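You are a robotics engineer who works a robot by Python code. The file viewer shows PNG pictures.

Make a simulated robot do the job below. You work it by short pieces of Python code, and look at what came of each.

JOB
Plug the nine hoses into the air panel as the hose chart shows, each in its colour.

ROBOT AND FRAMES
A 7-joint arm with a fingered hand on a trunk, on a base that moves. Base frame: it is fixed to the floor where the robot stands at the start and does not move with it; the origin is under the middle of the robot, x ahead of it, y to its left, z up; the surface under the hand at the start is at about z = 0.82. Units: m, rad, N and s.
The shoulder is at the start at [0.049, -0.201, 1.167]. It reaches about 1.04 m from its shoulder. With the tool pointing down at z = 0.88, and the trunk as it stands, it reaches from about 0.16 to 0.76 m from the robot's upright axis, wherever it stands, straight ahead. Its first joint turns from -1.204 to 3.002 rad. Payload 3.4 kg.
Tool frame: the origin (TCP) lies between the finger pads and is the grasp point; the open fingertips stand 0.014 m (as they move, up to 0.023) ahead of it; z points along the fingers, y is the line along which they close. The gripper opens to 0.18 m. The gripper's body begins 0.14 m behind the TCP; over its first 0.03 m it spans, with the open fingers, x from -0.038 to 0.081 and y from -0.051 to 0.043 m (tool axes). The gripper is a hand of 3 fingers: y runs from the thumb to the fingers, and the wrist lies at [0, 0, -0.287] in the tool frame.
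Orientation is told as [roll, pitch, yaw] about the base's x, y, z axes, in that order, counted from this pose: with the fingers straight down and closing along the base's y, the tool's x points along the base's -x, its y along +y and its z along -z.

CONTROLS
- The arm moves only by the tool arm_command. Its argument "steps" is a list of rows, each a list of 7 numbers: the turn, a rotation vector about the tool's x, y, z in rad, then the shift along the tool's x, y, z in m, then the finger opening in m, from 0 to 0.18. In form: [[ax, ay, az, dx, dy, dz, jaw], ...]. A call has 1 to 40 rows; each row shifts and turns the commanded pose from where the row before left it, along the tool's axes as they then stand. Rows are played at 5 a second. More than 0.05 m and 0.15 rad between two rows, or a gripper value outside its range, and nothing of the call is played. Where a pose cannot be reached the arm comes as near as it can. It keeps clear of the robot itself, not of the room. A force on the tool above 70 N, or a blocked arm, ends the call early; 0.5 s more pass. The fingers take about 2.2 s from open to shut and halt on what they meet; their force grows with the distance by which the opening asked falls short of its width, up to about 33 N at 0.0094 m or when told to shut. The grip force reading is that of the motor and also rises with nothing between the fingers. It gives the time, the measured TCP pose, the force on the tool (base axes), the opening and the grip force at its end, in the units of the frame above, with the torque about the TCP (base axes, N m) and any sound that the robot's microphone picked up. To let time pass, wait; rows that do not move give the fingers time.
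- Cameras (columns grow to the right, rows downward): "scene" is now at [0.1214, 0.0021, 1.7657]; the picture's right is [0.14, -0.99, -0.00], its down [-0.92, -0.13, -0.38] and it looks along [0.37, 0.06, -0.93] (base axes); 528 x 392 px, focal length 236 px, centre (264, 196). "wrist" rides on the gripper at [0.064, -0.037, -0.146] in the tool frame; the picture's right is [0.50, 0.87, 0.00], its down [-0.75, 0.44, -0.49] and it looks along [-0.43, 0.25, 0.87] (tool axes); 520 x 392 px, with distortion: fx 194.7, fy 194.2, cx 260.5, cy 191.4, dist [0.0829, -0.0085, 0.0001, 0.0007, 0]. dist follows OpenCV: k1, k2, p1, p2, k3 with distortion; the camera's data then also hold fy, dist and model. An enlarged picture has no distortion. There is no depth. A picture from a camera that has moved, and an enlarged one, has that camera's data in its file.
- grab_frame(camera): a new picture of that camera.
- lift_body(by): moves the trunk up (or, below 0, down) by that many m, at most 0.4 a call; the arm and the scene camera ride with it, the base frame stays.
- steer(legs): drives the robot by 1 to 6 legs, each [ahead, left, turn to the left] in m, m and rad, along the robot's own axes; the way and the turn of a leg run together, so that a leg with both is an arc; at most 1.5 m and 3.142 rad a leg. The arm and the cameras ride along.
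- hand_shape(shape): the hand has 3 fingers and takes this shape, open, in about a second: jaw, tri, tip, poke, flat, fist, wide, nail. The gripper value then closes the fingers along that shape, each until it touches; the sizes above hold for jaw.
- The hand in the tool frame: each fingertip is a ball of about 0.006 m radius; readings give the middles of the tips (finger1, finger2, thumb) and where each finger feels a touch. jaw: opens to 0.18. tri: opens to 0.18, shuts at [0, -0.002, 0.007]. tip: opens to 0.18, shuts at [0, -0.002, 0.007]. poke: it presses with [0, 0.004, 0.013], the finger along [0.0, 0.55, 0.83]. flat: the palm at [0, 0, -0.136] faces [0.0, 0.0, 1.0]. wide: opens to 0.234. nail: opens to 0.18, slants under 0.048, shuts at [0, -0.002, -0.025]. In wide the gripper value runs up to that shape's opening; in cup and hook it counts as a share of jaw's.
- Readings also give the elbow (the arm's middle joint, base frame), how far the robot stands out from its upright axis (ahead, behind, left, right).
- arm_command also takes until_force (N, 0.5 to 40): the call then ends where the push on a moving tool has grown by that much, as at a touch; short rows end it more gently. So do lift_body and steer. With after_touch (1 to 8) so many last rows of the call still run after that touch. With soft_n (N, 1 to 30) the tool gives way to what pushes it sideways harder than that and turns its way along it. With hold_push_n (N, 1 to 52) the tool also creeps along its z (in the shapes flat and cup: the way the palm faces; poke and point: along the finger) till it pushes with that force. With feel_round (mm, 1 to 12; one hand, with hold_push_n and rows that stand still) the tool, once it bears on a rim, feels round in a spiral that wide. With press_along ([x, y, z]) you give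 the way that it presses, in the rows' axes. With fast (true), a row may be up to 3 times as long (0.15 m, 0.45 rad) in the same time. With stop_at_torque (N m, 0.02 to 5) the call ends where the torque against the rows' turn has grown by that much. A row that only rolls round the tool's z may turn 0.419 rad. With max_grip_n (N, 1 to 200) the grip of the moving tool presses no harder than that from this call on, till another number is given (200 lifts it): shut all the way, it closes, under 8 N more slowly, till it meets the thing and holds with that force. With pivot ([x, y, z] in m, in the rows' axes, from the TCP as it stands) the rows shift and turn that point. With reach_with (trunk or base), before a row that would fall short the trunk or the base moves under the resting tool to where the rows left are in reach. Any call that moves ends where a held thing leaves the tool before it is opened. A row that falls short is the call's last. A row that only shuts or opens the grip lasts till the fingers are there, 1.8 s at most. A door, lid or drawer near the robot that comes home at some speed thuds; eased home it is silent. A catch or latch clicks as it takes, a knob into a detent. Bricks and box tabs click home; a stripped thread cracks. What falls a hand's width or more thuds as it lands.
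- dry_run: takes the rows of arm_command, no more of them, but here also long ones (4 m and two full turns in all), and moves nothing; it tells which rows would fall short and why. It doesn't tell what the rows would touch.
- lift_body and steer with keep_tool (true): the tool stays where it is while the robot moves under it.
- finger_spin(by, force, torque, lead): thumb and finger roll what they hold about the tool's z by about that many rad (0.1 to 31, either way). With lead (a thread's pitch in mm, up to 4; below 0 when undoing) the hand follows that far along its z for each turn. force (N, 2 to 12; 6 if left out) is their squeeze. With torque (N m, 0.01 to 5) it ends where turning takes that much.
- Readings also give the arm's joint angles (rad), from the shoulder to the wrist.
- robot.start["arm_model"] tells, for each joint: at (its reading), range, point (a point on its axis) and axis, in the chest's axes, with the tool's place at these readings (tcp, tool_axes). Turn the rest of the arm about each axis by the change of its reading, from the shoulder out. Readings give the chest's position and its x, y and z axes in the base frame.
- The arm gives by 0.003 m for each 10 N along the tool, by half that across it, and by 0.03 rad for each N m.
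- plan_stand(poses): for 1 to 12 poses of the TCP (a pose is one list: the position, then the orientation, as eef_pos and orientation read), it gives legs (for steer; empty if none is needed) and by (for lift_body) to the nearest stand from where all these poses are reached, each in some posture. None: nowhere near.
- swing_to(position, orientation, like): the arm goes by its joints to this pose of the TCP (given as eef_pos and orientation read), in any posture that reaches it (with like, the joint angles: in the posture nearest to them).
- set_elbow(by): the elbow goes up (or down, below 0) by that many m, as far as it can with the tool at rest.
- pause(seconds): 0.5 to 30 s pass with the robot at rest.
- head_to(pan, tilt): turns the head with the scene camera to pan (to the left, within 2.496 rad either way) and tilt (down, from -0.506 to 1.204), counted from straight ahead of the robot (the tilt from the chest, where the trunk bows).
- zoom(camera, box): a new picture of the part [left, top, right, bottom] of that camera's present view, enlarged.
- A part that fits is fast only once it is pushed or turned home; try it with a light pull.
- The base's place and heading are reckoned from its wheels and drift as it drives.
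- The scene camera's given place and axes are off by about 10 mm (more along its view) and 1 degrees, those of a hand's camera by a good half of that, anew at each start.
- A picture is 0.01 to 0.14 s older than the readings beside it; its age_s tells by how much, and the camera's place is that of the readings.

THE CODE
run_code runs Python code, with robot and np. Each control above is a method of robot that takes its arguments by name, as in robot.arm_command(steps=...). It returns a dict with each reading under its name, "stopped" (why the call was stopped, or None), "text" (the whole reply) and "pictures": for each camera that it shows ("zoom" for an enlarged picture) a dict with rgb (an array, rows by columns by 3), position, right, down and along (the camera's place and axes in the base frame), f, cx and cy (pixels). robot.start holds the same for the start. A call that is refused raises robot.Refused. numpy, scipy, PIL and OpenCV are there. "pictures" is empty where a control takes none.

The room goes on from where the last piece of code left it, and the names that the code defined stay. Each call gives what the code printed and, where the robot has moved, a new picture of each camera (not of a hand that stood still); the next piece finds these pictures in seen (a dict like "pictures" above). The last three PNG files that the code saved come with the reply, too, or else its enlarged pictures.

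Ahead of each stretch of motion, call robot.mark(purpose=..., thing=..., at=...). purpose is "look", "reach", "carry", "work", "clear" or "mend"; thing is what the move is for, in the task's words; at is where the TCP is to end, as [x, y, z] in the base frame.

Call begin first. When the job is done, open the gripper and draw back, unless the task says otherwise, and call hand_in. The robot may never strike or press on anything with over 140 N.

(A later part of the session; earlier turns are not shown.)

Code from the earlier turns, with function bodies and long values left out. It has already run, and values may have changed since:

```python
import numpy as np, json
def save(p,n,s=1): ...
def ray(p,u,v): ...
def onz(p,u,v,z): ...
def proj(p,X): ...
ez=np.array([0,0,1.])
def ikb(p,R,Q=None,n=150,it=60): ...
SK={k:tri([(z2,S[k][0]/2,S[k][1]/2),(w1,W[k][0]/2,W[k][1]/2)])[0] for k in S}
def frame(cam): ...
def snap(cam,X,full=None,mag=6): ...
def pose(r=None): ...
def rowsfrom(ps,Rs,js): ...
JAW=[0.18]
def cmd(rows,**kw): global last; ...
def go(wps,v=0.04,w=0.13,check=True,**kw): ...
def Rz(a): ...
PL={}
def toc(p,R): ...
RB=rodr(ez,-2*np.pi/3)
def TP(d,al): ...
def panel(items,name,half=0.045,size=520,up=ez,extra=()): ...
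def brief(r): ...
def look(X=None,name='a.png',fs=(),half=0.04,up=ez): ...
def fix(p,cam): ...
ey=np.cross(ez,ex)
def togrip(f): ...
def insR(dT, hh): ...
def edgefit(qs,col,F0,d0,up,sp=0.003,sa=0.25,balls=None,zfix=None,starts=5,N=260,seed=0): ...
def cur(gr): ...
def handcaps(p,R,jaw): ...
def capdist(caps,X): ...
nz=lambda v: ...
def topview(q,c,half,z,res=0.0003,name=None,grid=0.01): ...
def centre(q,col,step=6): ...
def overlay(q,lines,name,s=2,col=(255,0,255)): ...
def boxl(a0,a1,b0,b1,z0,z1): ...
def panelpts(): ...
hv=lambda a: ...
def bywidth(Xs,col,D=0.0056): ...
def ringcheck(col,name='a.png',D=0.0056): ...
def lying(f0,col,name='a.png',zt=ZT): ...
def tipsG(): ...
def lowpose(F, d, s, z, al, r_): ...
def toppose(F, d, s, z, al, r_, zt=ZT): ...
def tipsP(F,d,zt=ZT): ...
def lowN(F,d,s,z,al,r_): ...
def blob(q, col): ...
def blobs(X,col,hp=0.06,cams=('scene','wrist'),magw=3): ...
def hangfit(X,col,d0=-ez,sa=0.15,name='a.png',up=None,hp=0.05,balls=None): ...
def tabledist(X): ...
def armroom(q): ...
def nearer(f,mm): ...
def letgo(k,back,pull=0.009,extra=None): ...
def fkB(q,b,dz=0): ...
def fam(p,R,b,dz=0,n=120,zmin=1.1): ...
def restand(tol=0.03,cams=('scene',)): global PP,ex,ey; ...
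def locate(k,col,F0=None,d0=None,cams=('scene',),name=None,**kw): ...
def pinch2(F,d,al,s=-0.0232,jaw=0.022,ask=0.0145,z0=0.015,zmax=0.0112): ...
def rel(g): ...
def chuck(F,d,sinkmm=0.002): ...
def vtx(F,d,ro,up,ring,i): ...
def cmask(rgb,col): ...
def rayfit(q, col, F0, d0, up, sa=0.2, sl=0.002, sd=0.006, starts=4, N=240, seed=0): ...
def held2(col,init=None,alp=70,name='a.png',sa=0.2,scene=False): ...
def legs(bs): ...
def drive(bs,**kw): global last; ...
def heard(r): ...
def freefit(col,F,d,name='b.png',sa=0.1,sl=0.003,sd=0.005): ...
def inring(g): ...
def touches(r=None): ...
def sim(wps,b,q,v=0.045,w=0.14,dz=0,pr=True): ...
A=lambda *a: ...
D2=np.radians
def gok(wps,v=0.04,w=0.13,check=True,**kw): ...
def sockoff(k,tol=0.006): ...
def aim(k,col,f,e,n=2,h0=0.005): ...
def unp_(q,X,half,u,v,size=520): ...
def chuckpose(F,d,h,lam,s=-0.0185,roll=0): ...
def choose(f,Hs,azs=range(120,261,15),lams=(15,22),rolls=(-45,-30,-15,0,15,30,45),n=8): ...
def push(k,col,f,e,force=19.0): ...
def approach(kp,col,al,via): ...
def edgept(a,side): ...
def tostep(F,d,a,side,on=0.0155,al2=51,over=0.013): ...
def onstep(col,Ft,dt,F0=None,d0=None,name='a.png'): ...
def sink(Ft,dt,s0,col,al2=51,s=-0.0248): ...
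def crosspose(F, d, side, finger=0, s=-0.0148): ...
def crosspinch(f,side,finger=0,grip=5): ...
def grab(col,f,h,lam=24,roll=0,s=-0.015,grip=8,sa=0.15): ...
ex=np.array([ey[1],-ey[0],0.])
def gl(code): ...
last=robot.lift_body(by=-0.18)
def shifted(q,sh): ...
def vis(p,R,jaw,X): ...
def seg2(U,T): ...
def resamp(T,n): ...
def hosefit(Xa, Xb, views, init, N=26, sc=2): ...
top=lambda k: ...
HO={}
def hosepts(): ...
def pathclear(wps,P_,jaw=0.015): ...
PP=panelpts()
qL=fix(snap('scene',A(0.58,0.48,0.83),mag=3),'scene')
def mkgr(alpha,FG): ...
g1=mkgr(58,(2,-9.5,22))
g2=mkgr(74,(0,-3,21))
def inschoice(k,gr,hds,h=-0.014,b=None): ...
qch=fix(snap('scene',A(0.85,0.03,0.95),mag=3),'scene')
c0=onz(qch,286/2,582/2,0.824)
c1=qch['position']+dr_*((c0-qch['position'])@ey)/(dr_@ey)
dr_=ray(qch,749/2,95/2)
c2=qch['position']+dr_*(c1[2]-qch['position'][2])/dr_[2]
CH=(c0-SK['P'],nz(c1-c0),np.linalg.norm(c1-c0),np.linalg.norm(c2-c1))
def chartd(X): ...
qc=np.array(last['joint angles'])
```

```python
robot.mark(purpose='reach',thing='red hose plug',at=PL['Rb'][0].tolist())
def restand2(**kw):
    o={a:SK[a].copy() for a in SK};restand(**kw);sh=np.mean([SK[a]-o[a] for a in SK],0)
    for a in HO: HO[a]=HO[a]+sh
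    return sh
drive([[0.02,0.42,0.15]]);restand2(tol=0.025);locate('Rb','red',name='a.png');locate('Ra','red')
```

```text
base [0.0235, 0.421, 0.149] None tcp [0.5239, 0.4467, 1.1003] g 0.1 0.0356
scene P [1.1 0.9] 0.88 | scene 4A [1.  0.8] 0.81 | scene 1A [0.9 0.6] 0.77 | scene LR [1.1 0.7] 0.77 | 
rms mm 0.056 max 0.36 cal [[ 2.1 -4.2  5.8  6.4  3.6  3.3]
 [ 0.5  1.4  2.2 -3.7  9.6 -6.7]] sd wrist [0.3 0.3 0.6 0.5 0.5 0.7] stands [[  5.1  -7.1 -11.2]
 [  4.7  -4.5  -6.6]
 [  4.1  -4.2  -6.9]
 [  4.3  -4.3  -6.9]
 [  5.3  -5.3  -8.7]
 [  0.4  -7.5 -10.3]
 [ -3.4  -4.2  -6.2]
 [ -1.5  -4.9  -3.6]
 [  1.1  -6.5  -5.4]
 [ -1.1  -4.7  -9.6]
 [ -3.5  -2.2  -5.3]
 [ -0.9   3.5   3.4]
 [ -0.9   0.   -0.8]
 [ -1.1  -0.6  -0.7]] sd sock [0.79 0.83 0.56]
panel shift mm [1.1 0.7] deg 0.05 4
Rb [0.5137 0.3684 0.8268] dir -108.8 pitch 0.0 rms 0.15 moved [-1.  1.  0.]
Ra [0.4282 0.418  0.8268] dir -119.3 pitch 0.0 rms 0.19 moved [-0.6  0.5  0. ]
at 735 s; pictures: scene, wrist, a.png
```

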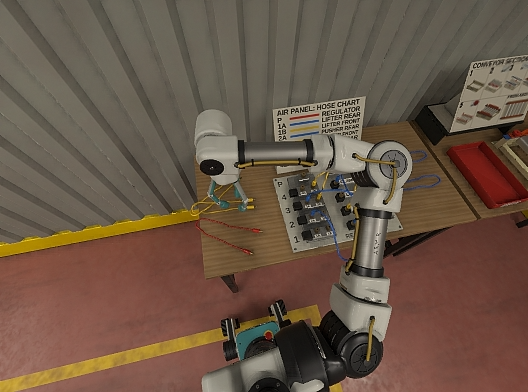

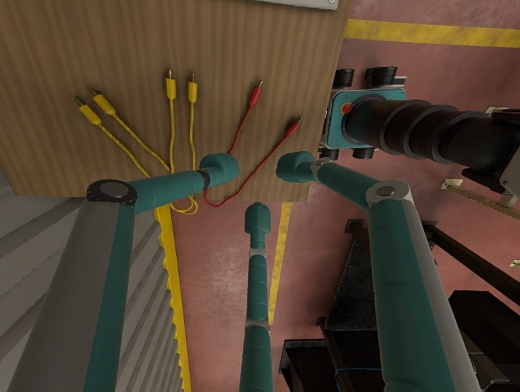

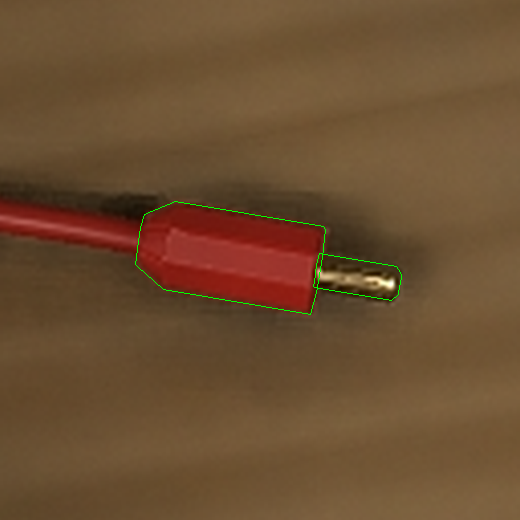

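```python
f=approach('Rb','red',45,[]);F,d=f[:2];ok=pinch2(F,d,45,s=-0.0243);print(ok,touches())
look(F-0.012*d,half=0.04)
q=fix(snap('wrist',edgept(0.034,1),mag=3),'wrist');topview(q,edgept(0.034,1)[:2],0.05,0.8275,res=0.00015,name='c.png',grid=0.005);print(edgept(0.034,1))
```

```text
went 10 rows; err mm [-2.  -0.2 -1.6] deg [0. 0. 0.] F [0.0, -0.7, 0.0] stop None q [1.909, 0.063, -2.15, 1.599, 2.047, -1.78, -1.84]
[0.4702, 0.2882, 1.2511]
Rb [0.513  0.3675 0.8268] dir -109.4 pitch 0.0 rms 0.06 moved [-0.7 -0.8  0. ]
[[ -6.9  -1.8  40.9]
 [-24.1 -16.9  22.9]
 [-24.5  13.5  22.1]]
went 1 rows; err mm [ 2.3 -1.2  1. ] deg [-0.   0.1 -0.1] F [-0.5, -0.5, -0.4] stop None q [1.895, 0.063, -2.154, 1.583, 2.04, -1.777, -1.841]
went 7 rows; err mm [-1.  -0.6  5.1] deg [-0.   0.1 -0.1] F [-1.1, 0.4, 2.2] stop stopped in row 7: the force on the tool changed by as much as was asked; the commanded pose now lies on the row's line, as far along as the tool got q [1.88, 0.061, -2.155, 1.581, 2.03, -1.772, -1.836]
  p [0.5197, 0.3889, 0.8391] F [-1.1, 0.4, 2.2] T [0.02, -0.01, 0.04] w 0.0209 g 0.1
  tipsG [[0.3, -17.1, 6.6], [14.2, 8.9, 6.6], [-13.8, 8.5, 7.2]]
  touchG [None, None, [-13.4, 12.4, 14.2]]
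  > stopped in row 7: the force on the tool changed by as much as was asked; the commanded pose now lies on the row's line, as far along as the tool got
[[ -5.6  -1.   27.5]
 [-24.  -14.9   9.1]
 [-23.3  13.    9. ]]
  p [0.5203, 0.3897, 0.8379] F [1.1, -0.5, 4.2] T [-0.05, -0.04, -0.01] w 0.0172 g 3.3
  tipsG [[-0.8, -11.0, 6.6], [13.7, 6.1, 7.3], [-11.4, 7.2, 7.3]]
  > mean force: [0.76, 0.05, 2.0]
  touchG [[-1.6, -9.4, 11.5], [8.1, 5.2, 6.0], [-8.7, 8.9, 9.3]]
[[-10.9   0.3  22. ]
 [-22.4 -14.1   9.4]
 [-23.3  11.    8.7]]
True 3
[0.49376998 0.24948056 0.8355    ]
at 741 s; pictures: scene, wrist, b.png, a.png, c.png
```

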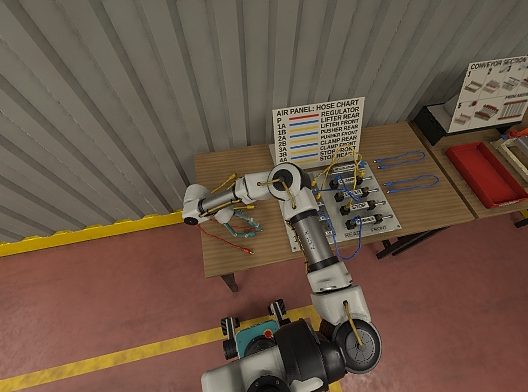

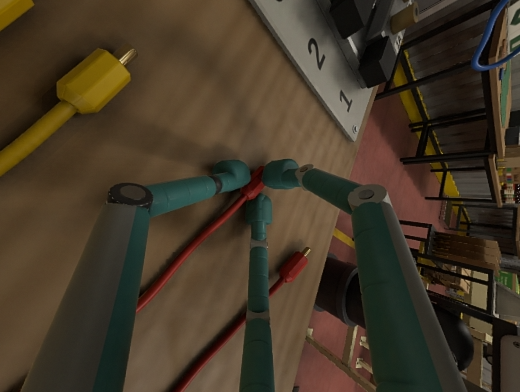

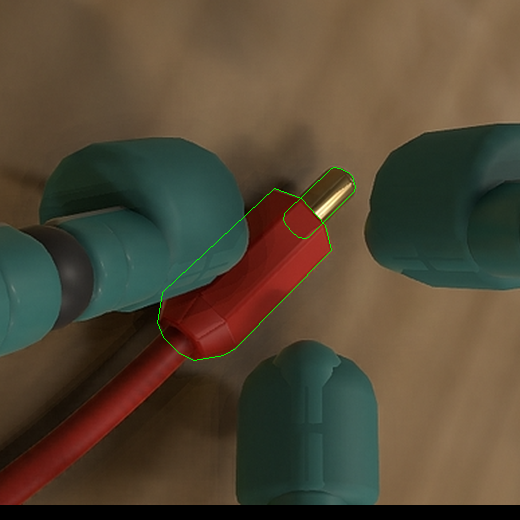

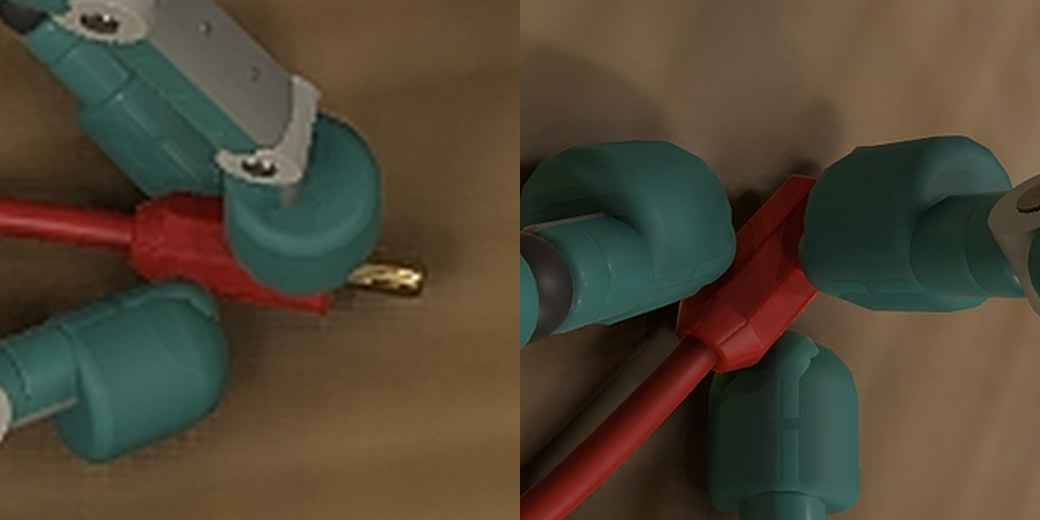

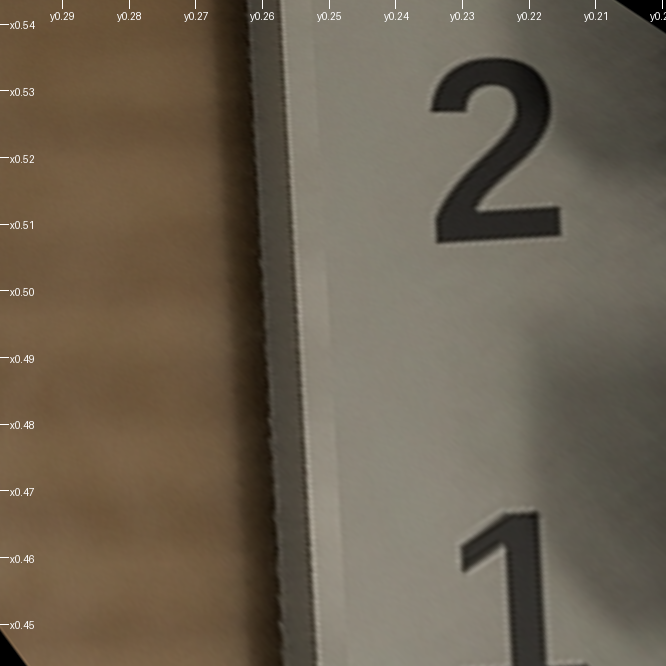

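```python
Ft,dt,s0=tostep(F,d,0.034,1);print(tipsP(Ft,dt));look(Ft-0.012*dt,fs=[(Ft,dt,0.)],half=0.035)
```

```text
went 14 rows; err mm [-1.   0.5 -1.7] deg [ 0.2 -0.1  0.4] F [-0.7, 1.4, -0.9] stop None q [1.958, 0.253, -2.316, 2.103, 1.73, -1.723, -1.88]
  p [0.4918, 0.2588, 0.8485] F [-0.7, 1.4, -0.9] T [-0.01, 0.01, -0.01] w 0.0166 g 3.2
  tipsG [[-0.9, -10.2, 4.7], [12.6, 8.1, 6.5], [-11.4, 7.2, 7.3]]
  touchG [None, [7.8, 6.8, 6.1], [-7.8, 7.9, 7.4]]
[[-14.9  -0.5  34.5]
 [-25.  -14.1  19.2]
 [-23.7  10.   19.3]]
at 745 s; pictures: scene, wrist, a.png
```

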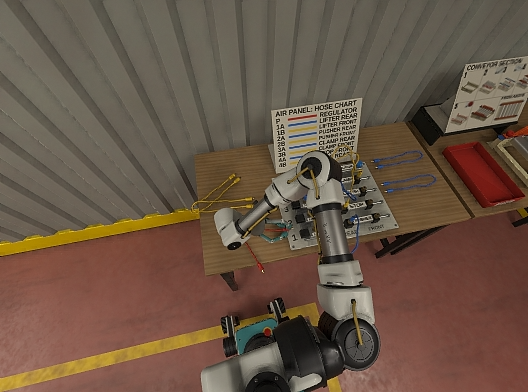

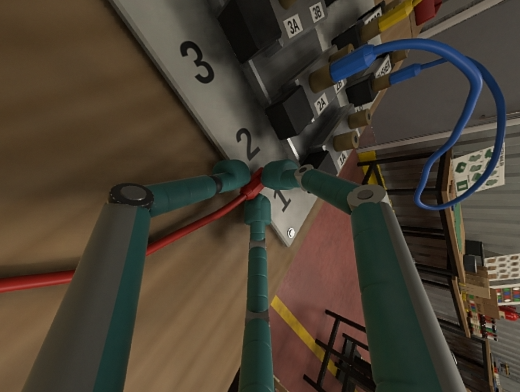

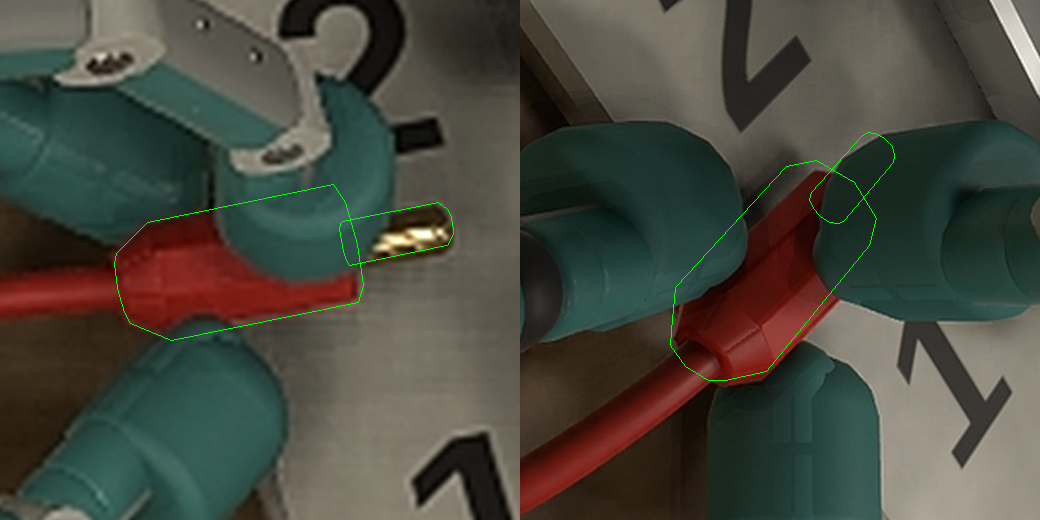

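```python
g=sink(Ft,dt,s0,'red')
```

```text
along error mm -1.5
went 5 rows; err mm [0.1 3.3 7. ] deg [-0.5 -0.3 -0.1] F [-1.7, 2.8, 4.2] stop stopped in row 5: the force on the tool changed by as much as was asked; the commanded pose now lies on the row's line, as far along as the tool got q [1.946, 0.257, -2.32, 2.107, 1.709, -1.712, -1.878]
  p [0.4913, 0.2617, 0.8415] F [-1.7, 2.8, 4.2] T [0.03, 0.08, -0.01] w 0.0238 g 0.1
  tipsG [[0.2, -13.4, 6.8], [15.2, 8.7, 6.8], [-14.3, 8.5, 6.3]]
  touchG [[1.1, -10.1, 8.7], [16.6, 5.3, 14.8], None]
  > stopped in row 5: the force on the tool changed by as much as was asked; the commanded pose now lies on the row's line, as far along as the tool got
scores [20.8, 18.7, 18.1] ang [0.  2.1 4.4] F [0.4814 0.2343 0.832 ] d [-0.33 -0.94 -0.03] moved [-11.3   0.4  -3.5]
plug along, left, up mm [ -2.7 -10.1  -1.6] yaw -22.6 pitch -1.5
[[-14.4   5.   28.5]
 [-21.6 -14.2  11.5]
 [-33.2  12.8  11.9]]
at 747 s; pictures: scene, wrist, a.png
```

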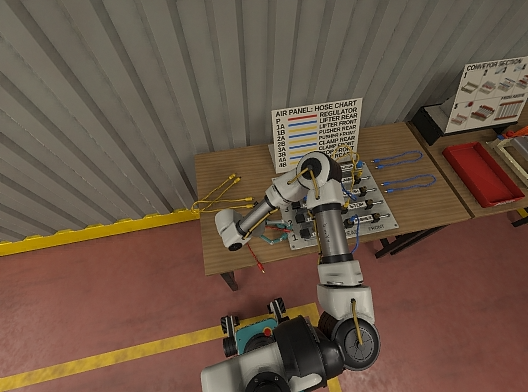

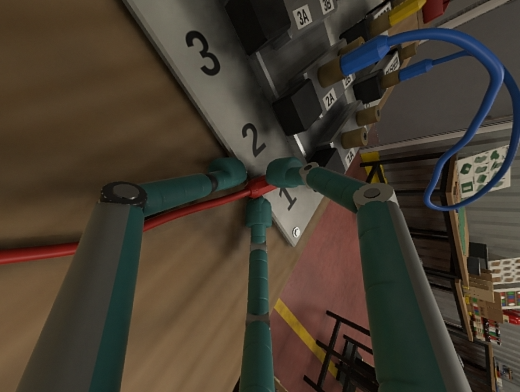

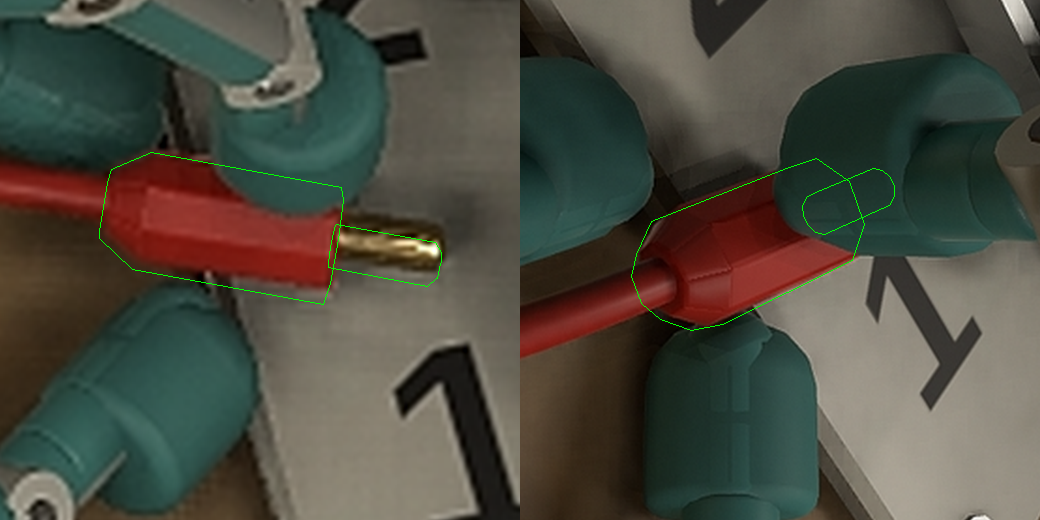

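```python
print(tipsP(edgept(0.034,1),dt))
qs=[fix(snap('scene',g[0]),'scene'),fix(snap('wrist',g[0]-0.012*g[1],mag=4.5),'wrist')]
g2=edgefit(qs,'red',g[0]+[0,0,0.002],g[1],ez,sp=0.003,sa=0.1);print(g2,np.degrees(np.arctan2(g2[1][1],g2[1][0])));panel([(q,[g2],g2[0]-0.012*g2[1]) for q in qs],'a.png',half=0.035)
print(tipsP(g2[0],nz(g2[1]*[1,1,0])),(g2[0]-edgept(0.034,1))@dt)
```

```text
[[  1.4  -1.9  28.5]
 [-12.6 -17.   11.5]
 [-12.9  12.5  11.9]]
scores [np.float64(26.3), np.float64(26.2), np.float64(26.2), np.float64(26.2), np.float64(26.1)] tip spread mm [0.  0.1 0.  0.1 0. ] ang [0.  0.1 0.1 0.  0. ]
(array([0.48343471, 0.23584579, 0.83809207]), array([-0.31418032, -0.9471441 ,  0.06487508]), np.float64(0.2859548792668799)) -108.35137082498139
[[-14.2   4.3  28.5]
 [-21.6 -14.9  11.5]
 [-32.8  12.3  11.9]] 0.01299385738399716
at 747 s; pictures: a.png
```

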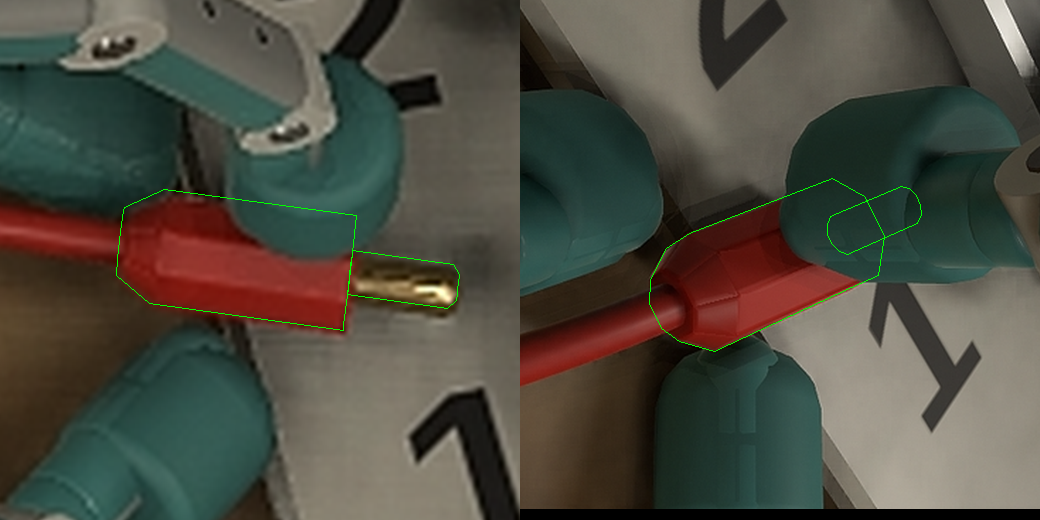

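```python
p,R=pose();tp=np.array([p+R@np.array(t) for t in last['fingertips']]);m_=tp[1:].mean(0);Y=Rz(np.radians(-8));lt=np.cross(ez,dt)
p2=m_+Y@(p-m_)-0.0025*lt;R2=Y@R
r=cmd(rowsfrom([p,p2+[0,0,0.0015],p2+0.001*dt],[R,R2,R2],[0,JAW[0],JAW[0]])+[[0,0,0,0,0,0,0.0]],max_grip_n=6);brief(r)
f=held2('red',init=(g2[0]+0.003*lt,nz(g2[1]+dt)),scene=True)
```

```text
p [0.4907, 0.2622, 0.8412] F [1.9, 8.6, 0.4] T [0.07, -0.02, 0.18] w 0.0197 g 6.0
  tipsG [[-1.4, -15.7, 5.9], [7.8, 3.6, 5.9], [-14.3, 8.5, 6.3]]
  touchG [[-2.3, -13.4, 11.8], [3.6, 2.9, 6.3], [-16.0, 5.7, 12.5]]
scores [23.5, 23.5, 23.5, 22.8] ang [0.  0.2 0.3 0.5] k 0.965 | tilt 86.1 G: F [  1.5 -12.4  26.4] alpha 54.1 side 13.9 ball dist [14.7 12.4  9.9] ball s [-15.  -23.7 -31.5]
at 749 s; pictures: scene, wrist, a.png
```

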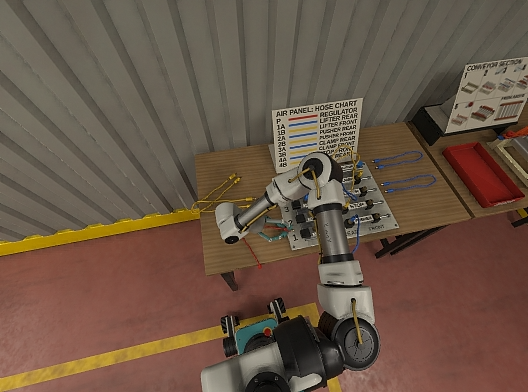

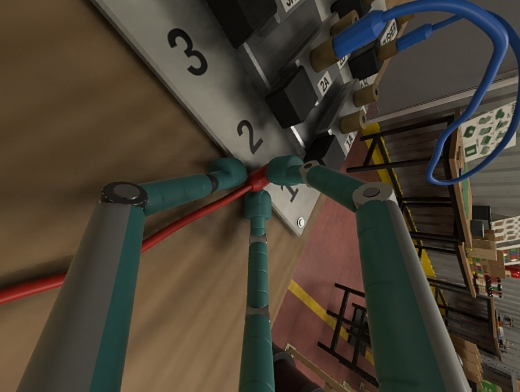

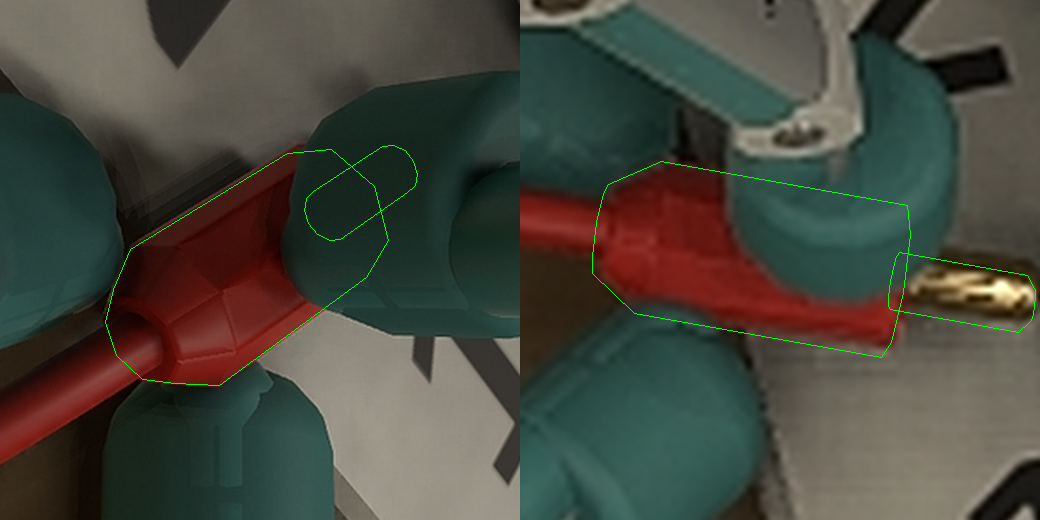

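```python
robot.mark(purpose='mend',thing='red hose plug, skewed on the plate edge',at=(pose()[0]+0.026*lt).tolist())
p,R=pose();Y=Rz(np.radians(8));p2=m_+Y@(p-m_);R2=Y@R
r=gok([(p-0.003*dt+[0,0,0.001],R,None,0.004),(p2-0.0035*dt+0.027*lt+[0,0,0.001],R2,None)],v=0.008,check=False);brief(r)
print(tipsP(edgept(0.06,1),dt))
f=held2('red',init=cur((R.T@(f[0]-p),R.T@f[1])),scene=True);print('on plate',(f[0]-edgept(0.06,1))@dt,'heading',np.degrees(np.arctan2(f[1][1],f[1][0])))
q=fix(snap('scene',f[0]+[0,0.06,0],mag=5),'scene');topview(q,(0.5,0.33),0.13,0.826,res=0.0003,name='b.png')
```

```text
went 5 rows; err mm [-2.2 -6.7 -1.2] deg [ 0.7 -0.4  0.8] F [-2.2, 2.2, 3.4] stop None q [1.932, 0.257, -2.318, 2.033, 1.693, -1.73, -1.939]
  p [0.5152, 0.2606, 0.841] F [-2.2, 2.2, 3.4] T [-0.04, 0.05, -0.04] w 0.0173 g 6.0
  tipsG [[0.6, -14.9, 6.2], [8.5, 5.6, 7.0], [-13.3, 7.8, 6.0]]
  touchG [[-0.6, -12.2, 11.2], [6.3, 3.9, 7.3], [-10.3, 5.5, 5.7]]
[[  4.4  -4.6  29.7]
 [ -7.9 -12.5  13.3]
 [-10.1   9.3  12.1]]
scores [20.5, 20.5, 20.5, 20.5] ang [0.  0.  0.1 0.1] k 0.97 | tilt 81.7 G: F [  3.2 -10.9  25.6] alpha 59.5 side 14.0 ball dist [13.3 12.1 11.4] ball s [-14.8 -22.4 -29.5]
on plate 0.016890756354266647 heading -100.74261890362261
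at 751 s; pictures: scene, wrist, a.png, b.png
```

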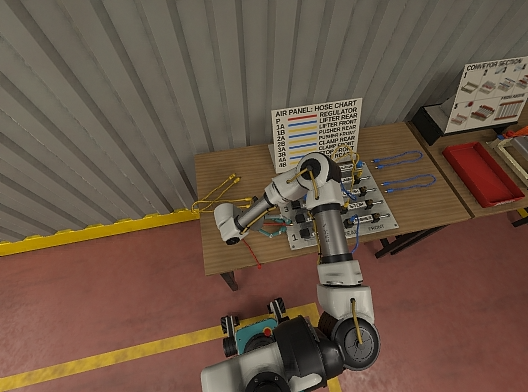

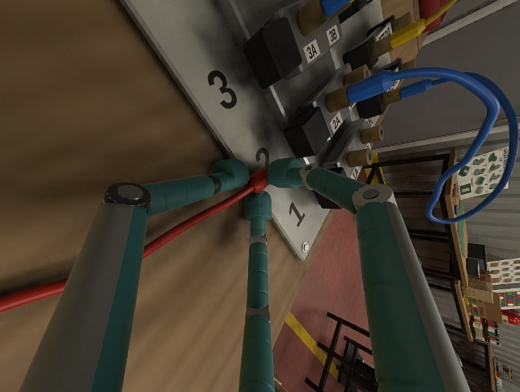

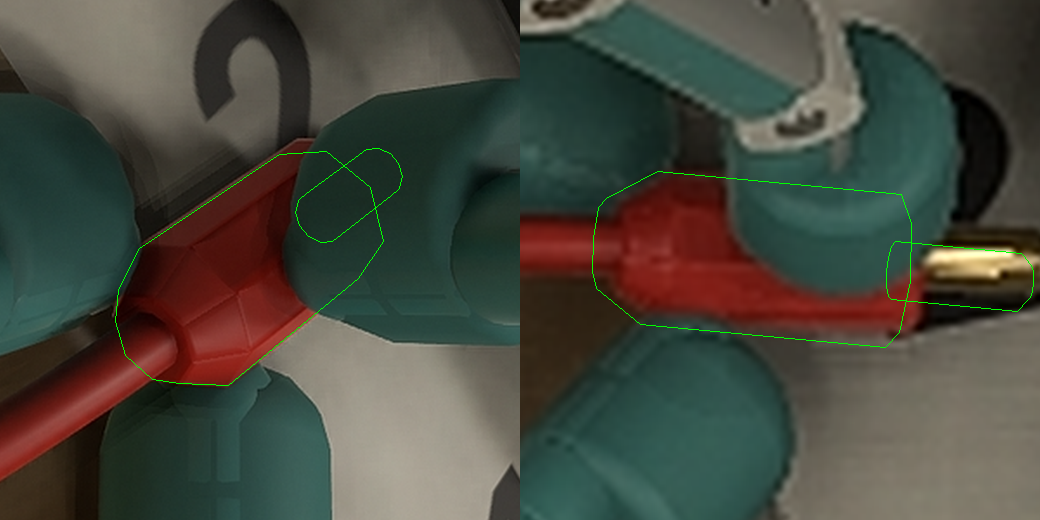

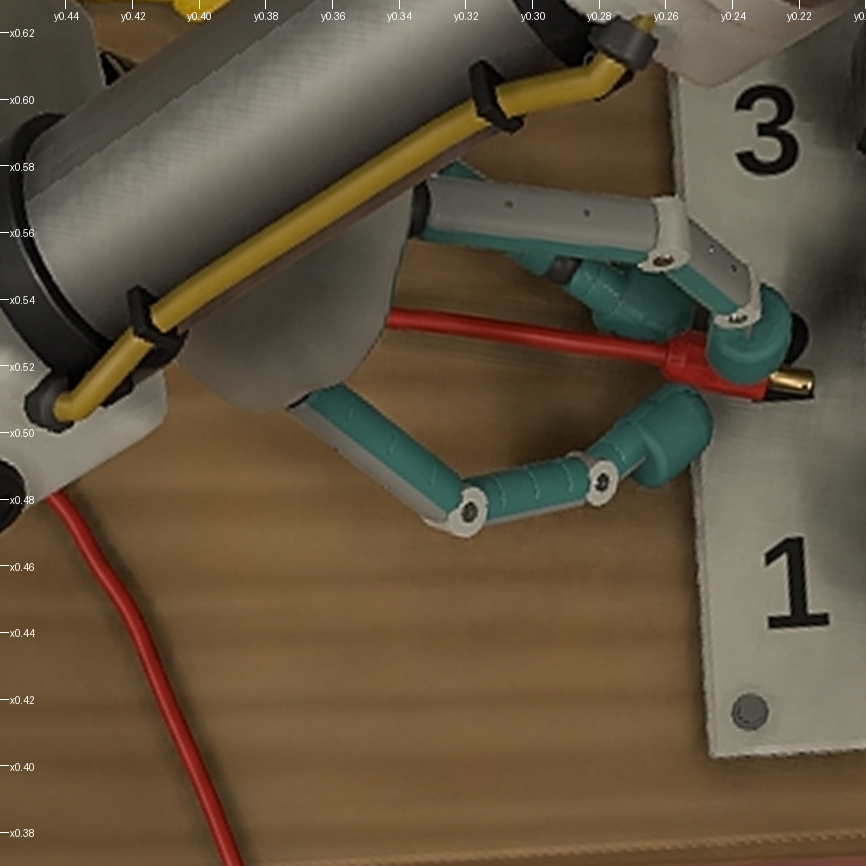

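```python
p,R=pose();p2=p-0.0065*dt+0.018*lt+[0,0,0.0012]
r=gok([(p2,R,None)],v=0.008,check=False);print(tipsP(edgept(0.078,1),dt))
p,R=pose();r=cmd(rowsfrom([p,p+[0,0,0.0005]],[R,R],[0,0.0245]));brief(r)
g=onstep('red',edgept(0.075,1)+0.012*dt,dt,F0=f[0]-0.0065*dt+0.018*lt,d0=nz(f[1]*[1,1,0]+dt));print(tipsP(g[0],nz(g[1]*[1,1,0])),tipsP(edgept(0.078,1),dt))
```

```text
went 3 rows; err mm [1.1 0.1 0.1] deg [-0.2  0.1 -0.1] F [-0.4, -0.2, 0.0] stop None q [1.923, 0.244, -2.309, 1.97, 1.688, -1.737, -1.986]
[[ -1.2  -2.   30.2]
 [-14.5 -11.4  14.6]
 [-16.7  10.5  13.5]]
  p [0.5343, 0.2688, 0.8431] F [-0.5, 0.5, -0.2] T [0.0, 0.02, -0.01] w 0.0222 g 0.0
  tipsG [[-0.5, -16.7, 6.5], [12.4, 7.4, 6.8], [-15.8, 9.1, 7.3]]
scores [23.9, 23.9, 23.6] ang [0.  0.1 0.3] F [0.5361 0.2398 0.8359] d [-0.08 -1.    0.01] moved [ 4.9 -1.5  2.6]
plug along, left, up mm [0.3 0.6 0.3] yaw -7.9 pitch 0.8
[[-13.5  -1.3  32.9]
 [-26.6 -16.2  14.1]
 [-31.2  11.6  12.4]] [[ -1.3  -1.9  32.9]
 [-16.3 -14.8  14.1]
 [-17.   13.4  12.4]]
at 753 s; pictures: scene, wrist, a.png
```

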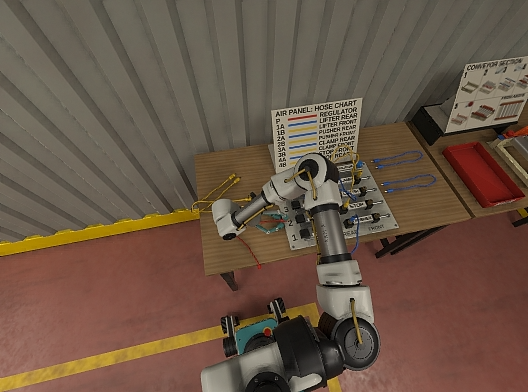

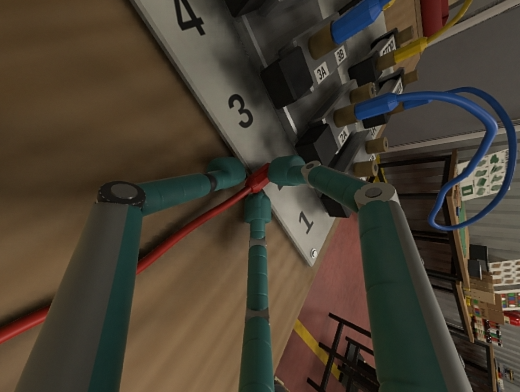

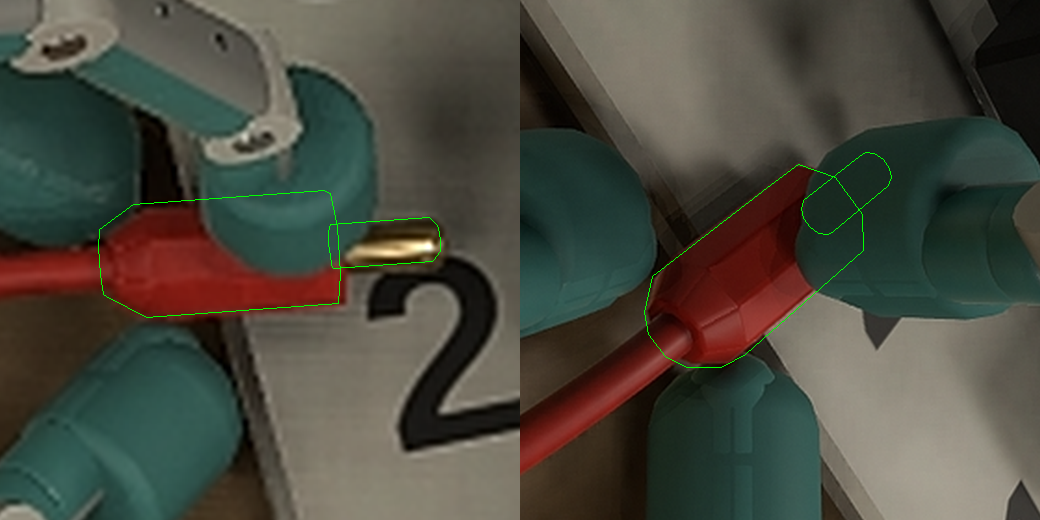

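```python
p,R=pose();tp=np.array([p+R@np.array(t) for t in last['fingertips']]);m_=tp[1:].mean(0);Y=Rz(np.radians(-3))
p2=m_+Y@(p-m_)+0.006*dt+0.0012*lt
r=go([(p2,Y@R,None),(p2-[0,0,0.0028],Y@R,None)],v=0.003,until_force=4.0,check=False);brief(r);print(tipsP(g[0],nz(g[1]*[1,1,0])))
r=cmd([[0,0,0,0,0,0,0.0]],max_grip_n=6);brief(r)
f=held2('red',init=g[:2],scene=True)
```

```text
went 3 rows; err mm [-0.4  0.4  0.4] deg [-0.1 -0.1  0. ] F [0.2, -0.3, 0.6] stop None q [1.915, 0.257, -2.307, 1.939, 1.71, -1.74, -1.983]
  p [0.5355, 0.2634, 0.8407] F [0.2, -0.3, 0.6] T [-0.01, 0.03, -0.03] w 0.0237 g 0.1
  tipsG [[0.3, -18.5, 7.1], [14.6, 8.1, 6.6], [-14.9, 9.2, 6.3]]
[[ -6.4  -1.2  31.5]
 [-22.4 -16.9  11.3]
 [-25.8  12.4  10.6]]
  p [0.5358, 0.2637, 0.8411] F [0.0, -0.4, 1.5] T [-0.05, 0.0, 0.0] w 0.0167 g 4.4
  tipsG [[-0.0, -16.8, 6.1], [9.6, 4.0, 7.0], [-12.0, 7.4, 7.0]]
  > mean force: [0.18, 1.18, 0.35]
  touchG [[-3.2, -14.8, 12.5], [5.7, 3.1, 6.1], [-8.6, 4.9, 6.1]]
scores [23.3, 23.1, 19.2, 7.9] ang [ 0.   0.2  5.7 13. ] k 0.97 | tilt 86.2 G: F [ -2.3 -13.9  25.7] alpha 54.4 side -0.1 ball dist [14.  12.3 11.7] ball s [-14.2 -25.6 -27.6]
at 756 s; pictures: scene, wrist, a.png
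```

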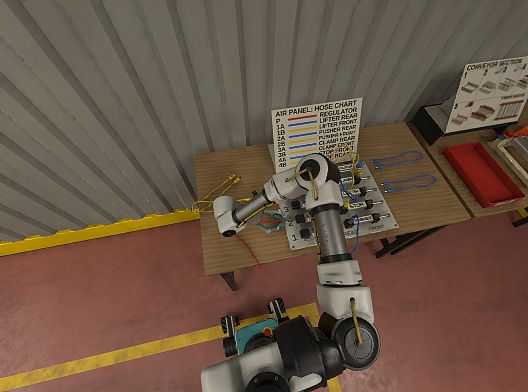

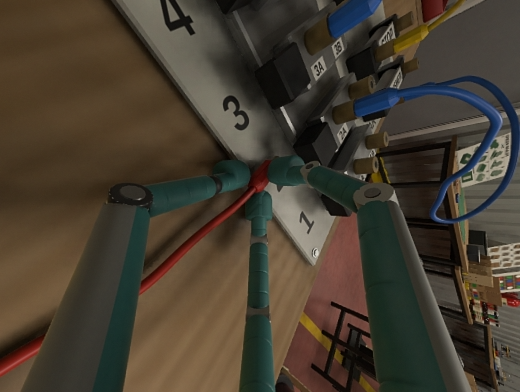

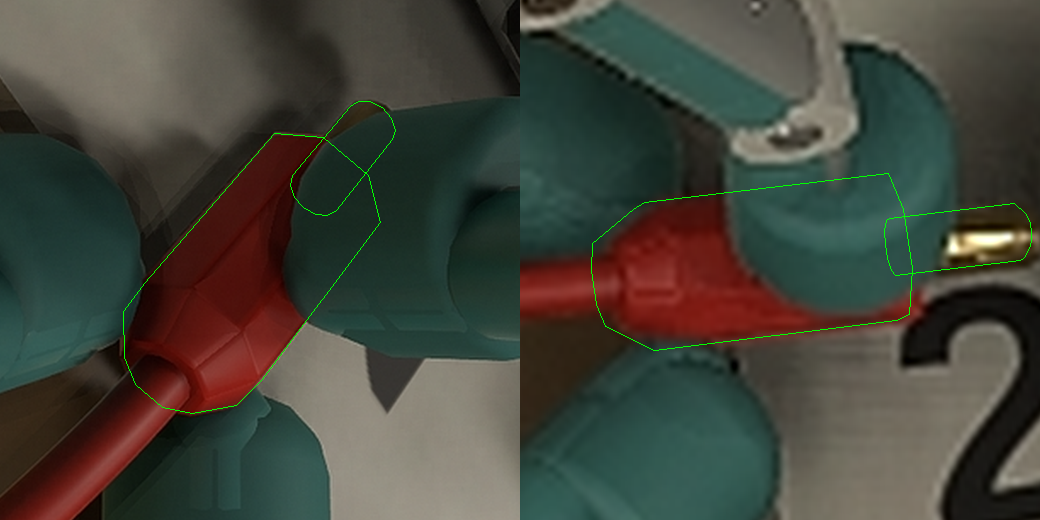

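```python
print('on',(f[0]-edgept(0.078,1))@dt,tipsP(edgept(0.078,1),dt))
p,R=pose();p2=p-0.0075*dt+[0,0,0.001]
r=cmd(rowsfrom([p,(p+p2)/2,p2,p2,p2+[0,0,0.0025]],[R]*5,[0,0,0,0,0.030]));print(tipsP(edgept(0.078,1),dt))
p,R=pose();t=tipsP(edgept(0.078,1),dt)*0.001;p2=p+(-0.0115-t[1:,0].mean())*dt
r=go([(p2,R,None)],v=0.004,until_force=4.0,check=False);brief(r)
g=onstep('red',edgept(0.075,1)+0.012*dt,dt,F0=f[0]-0.007*dt,d0=nz(f[1]*[1,1,0]));print(tipsP(g[0],nz(g[1]*[1,1,0])),tipsP(edgept(0.078,1),dt))
```

```text
on 0.017084200061880966 [[  3.7  -1.9  31.2]
 [ -9.3 -10.9  14.6]
 [-10.4  10.7  11.9]]
[[ -0.3  -3.2  35.3]
 [-18.  -15.6  15. ]
 [-19.   13.3  12.4]]
went 2 rows; err mm [ 0.4 -0.4  0.5] deg [-0.  -0.   0.1] F [-0.5, -0.6, 0.8] stop None q [1.92, 0.258, -2.3, 1.943, 1.714, -1.747, -1.983]
  p [0.5351, 0.2634, 0.8439] F [-0.5, -0.6, 0.8] T [0.0, -0.05, -0.02] w 0.0301 g 0.1
  tipsG [[0.1, -20.3, 7.4], [19.0, 9.3, 7.1], [-18.2, 10.5, 7.4]]
scores [35.7, 35.6, 35.5] ang [0.  0.1 0.2] F [0.5344 0.2412 0.8368] d [-0.06 -0.99  0.1 ] moved [-3.5 -0.8  1.3]
plug along, left, up mm [-1.3 -1.   1.2] yaw -6.8 pitch 5.8
[[ -3.6   0.7  35.8]
 [-21.3 -19.6  13.3]
 [-24.4  17.5  12. ]] [[  7.2  -2.9  35.8]
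 [-12.8 -20.9  13.3]
 [-11.5  16.3  12. ]]
at 758 s; pictures: scene, wrist, a.png
```

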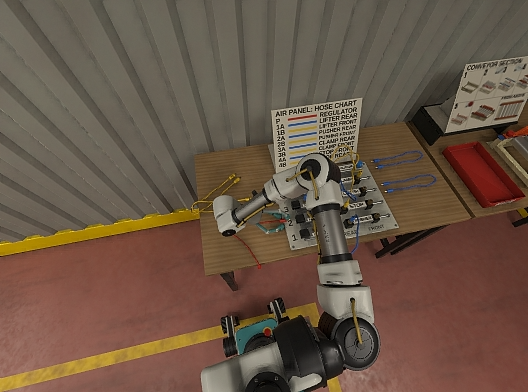

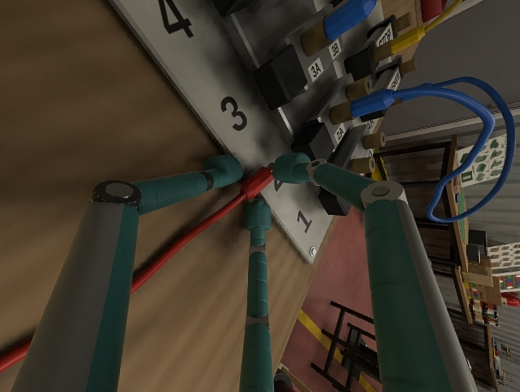

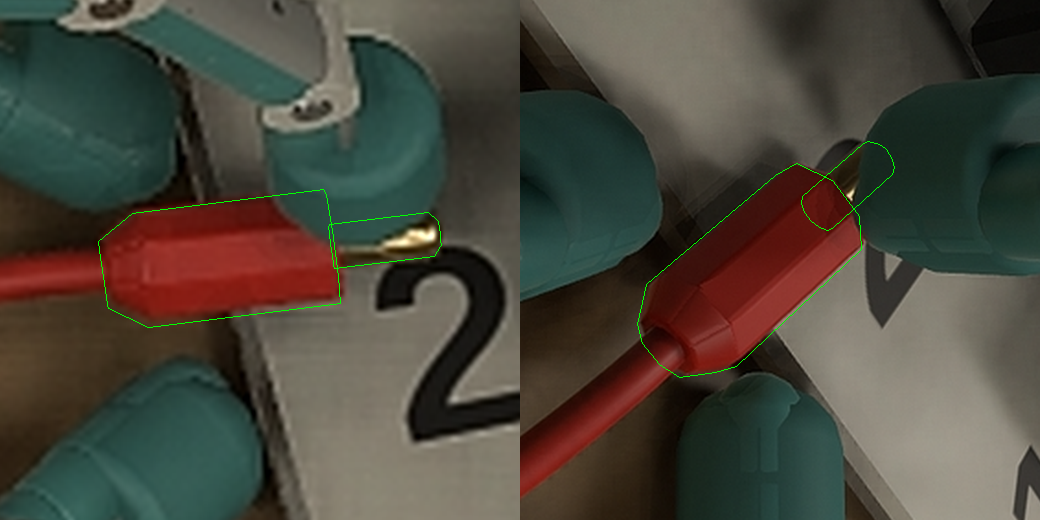

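```python
p,R=pose();p2=p-[0,0,0.003]+0.0008*lt-0.0005*dt
r=cmd(rowsfrom([p,p2,p2],[R]*3,[0,0.025,0.0]),max_grip_n=6);brief(r)
f=held2('red',init=g[:2],scene=True)
```

```text
p [0.5358, 0.2652, 0.8409] F [0.0, -0.2, 1.6] T [-0.03, 0.0, 0.0] w 0.0144 g 5.9
  tipsG [[-0.2, -15.1, 6.9], [12.0, 6.1, 7.1], [-10.7, 5.9, 7.0]]
  touchG [[1.4, -14.1, 12.0], [6.7, 3.8, 6.0], [-6.4, 4.5, 6.0]]
scores [24.5, 24.4, 24.1, 23.8] ang [0.  0.3 0.9 0.7] k 0.976 | tilt 87.2 G: F [  1.1 -11.   23. ] alpha 53.5 side 3.9 ball dist [12.9 13.1 11. ] ball s [-10.6 -22.2 -23.7]
at 760 s; pictures: scene, wrist, a.png
```

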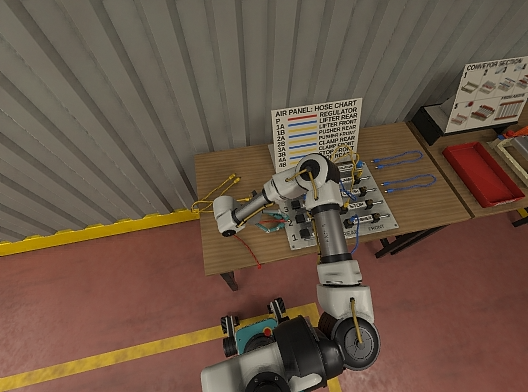

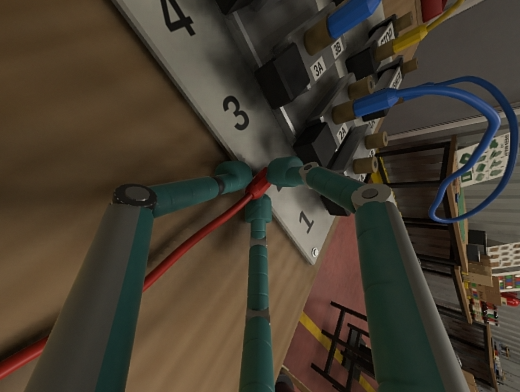

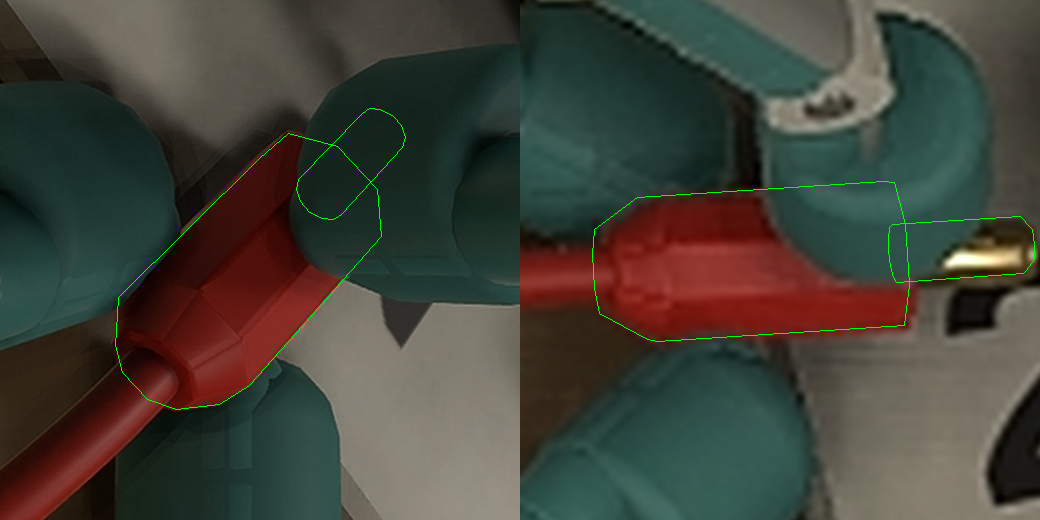

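```python
gr=togrip(f);p,R=pose();k='P';inschoice(k,gr,(228,236,244))
Ri=insR(gr[1],hv(56));Ti=SK[k]+[0,0,0.016]-Ri@(gr[0]+0.0145*gr[1])
W=[(p+[0,0.004,0.02],R,None,0.012),(A(0.58,0.28,0.92),TP(hv(264),D2(28)),None),(A(0.69,0.23,0.975),TP(hv(246),D2(-12)),None),(Ti+[0.004,0.025,0.025],Ri,None),(Ti,Ri,None,0.02)]
print(pathclear(W,hosepts()),pathclear(W,PP))
robot.mark(purpose='carry',thing='red hose plug into P',at=(Ti-[0,0,0.03]).tolist())
r=gok(W,v=0.03,max_grip_n=7);brief(r)
f=held2('red',init=cur(gr));e=sockoff(k,0.012);look(SK[k],name='c.png',fs=[f],half=0.05)
```

```text
228 panel [11, 10] chart 65 hoses [2, -3, -7, -14, 8, 47] [ 2.08  1.31 -2.18  1.83  1.73 -0.72 -2.38]
236 panel [17, 10] chart 64 hoses [3, -3, -7, -19, 7, 44] [ 2.06  1.28 -2.15  1.73  1.94 -0.78 -2.68]
244 panel [17, 10] chart 63 hoses [-10, -8, -4, -6, 13, 32] [ 2.03  1.23 -2.11  1.61  2.11 -0.86 -2.94]
[116, 114, 112, 109, 107, 104, 103, 101, 100, 99, 98, 96, 95, 94, 92, 91, 90, 89, 89, 89, 89, 88, 86, 76, 61, 43, 24, 5, -13, -21, -9] [32, 35, 40, 45, 51, 58, 62, 65, 69, 72, 75, 77, 80, 83, 85, 86, 88, 89, 90, 89, 87, 84, 81, 78, 75, 71, 63, 56, 50, 40, 25]
went 17 rows; err mm [-0.4 -0.1  0.4] deg [-0.1  0.4 -0.1] F [-0.1, 0.3, -0.3] stop None q [1.983, 1.326, -1.925, 1.782, 1.855, -0.902, -2.592]
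  p [0.7328, 0.1271, 0.937] F [-0.1, 0.3, -0.3] T [-0.11, 0.01, 0.0] w 0.0144 g 5.2
  tipsG [[-0.9, -13.7, 7.1], [12.7, 5.8, 6.8], [-8.4, 5.1, 5.7]]
  touchG [[0.7, -9.0, 8.8], [8.2, 4.0, 5.7], [-4.7, 4.0, 5.9]]
scores [11.5, 11.5, 11.4, 11.0] ang [0.  0.  0.1 0.2] k 0.973 | tilt 21.1 G: F [-2.7 -8.5 25.5] alpha 66.1 side -12.5 ball dist [12.2 11.5 11.6] ball s [-14.8 -25.7 -21.8]

no sockets seen
at 765 s; pictures: scene, wrist, a.png, c.png
```

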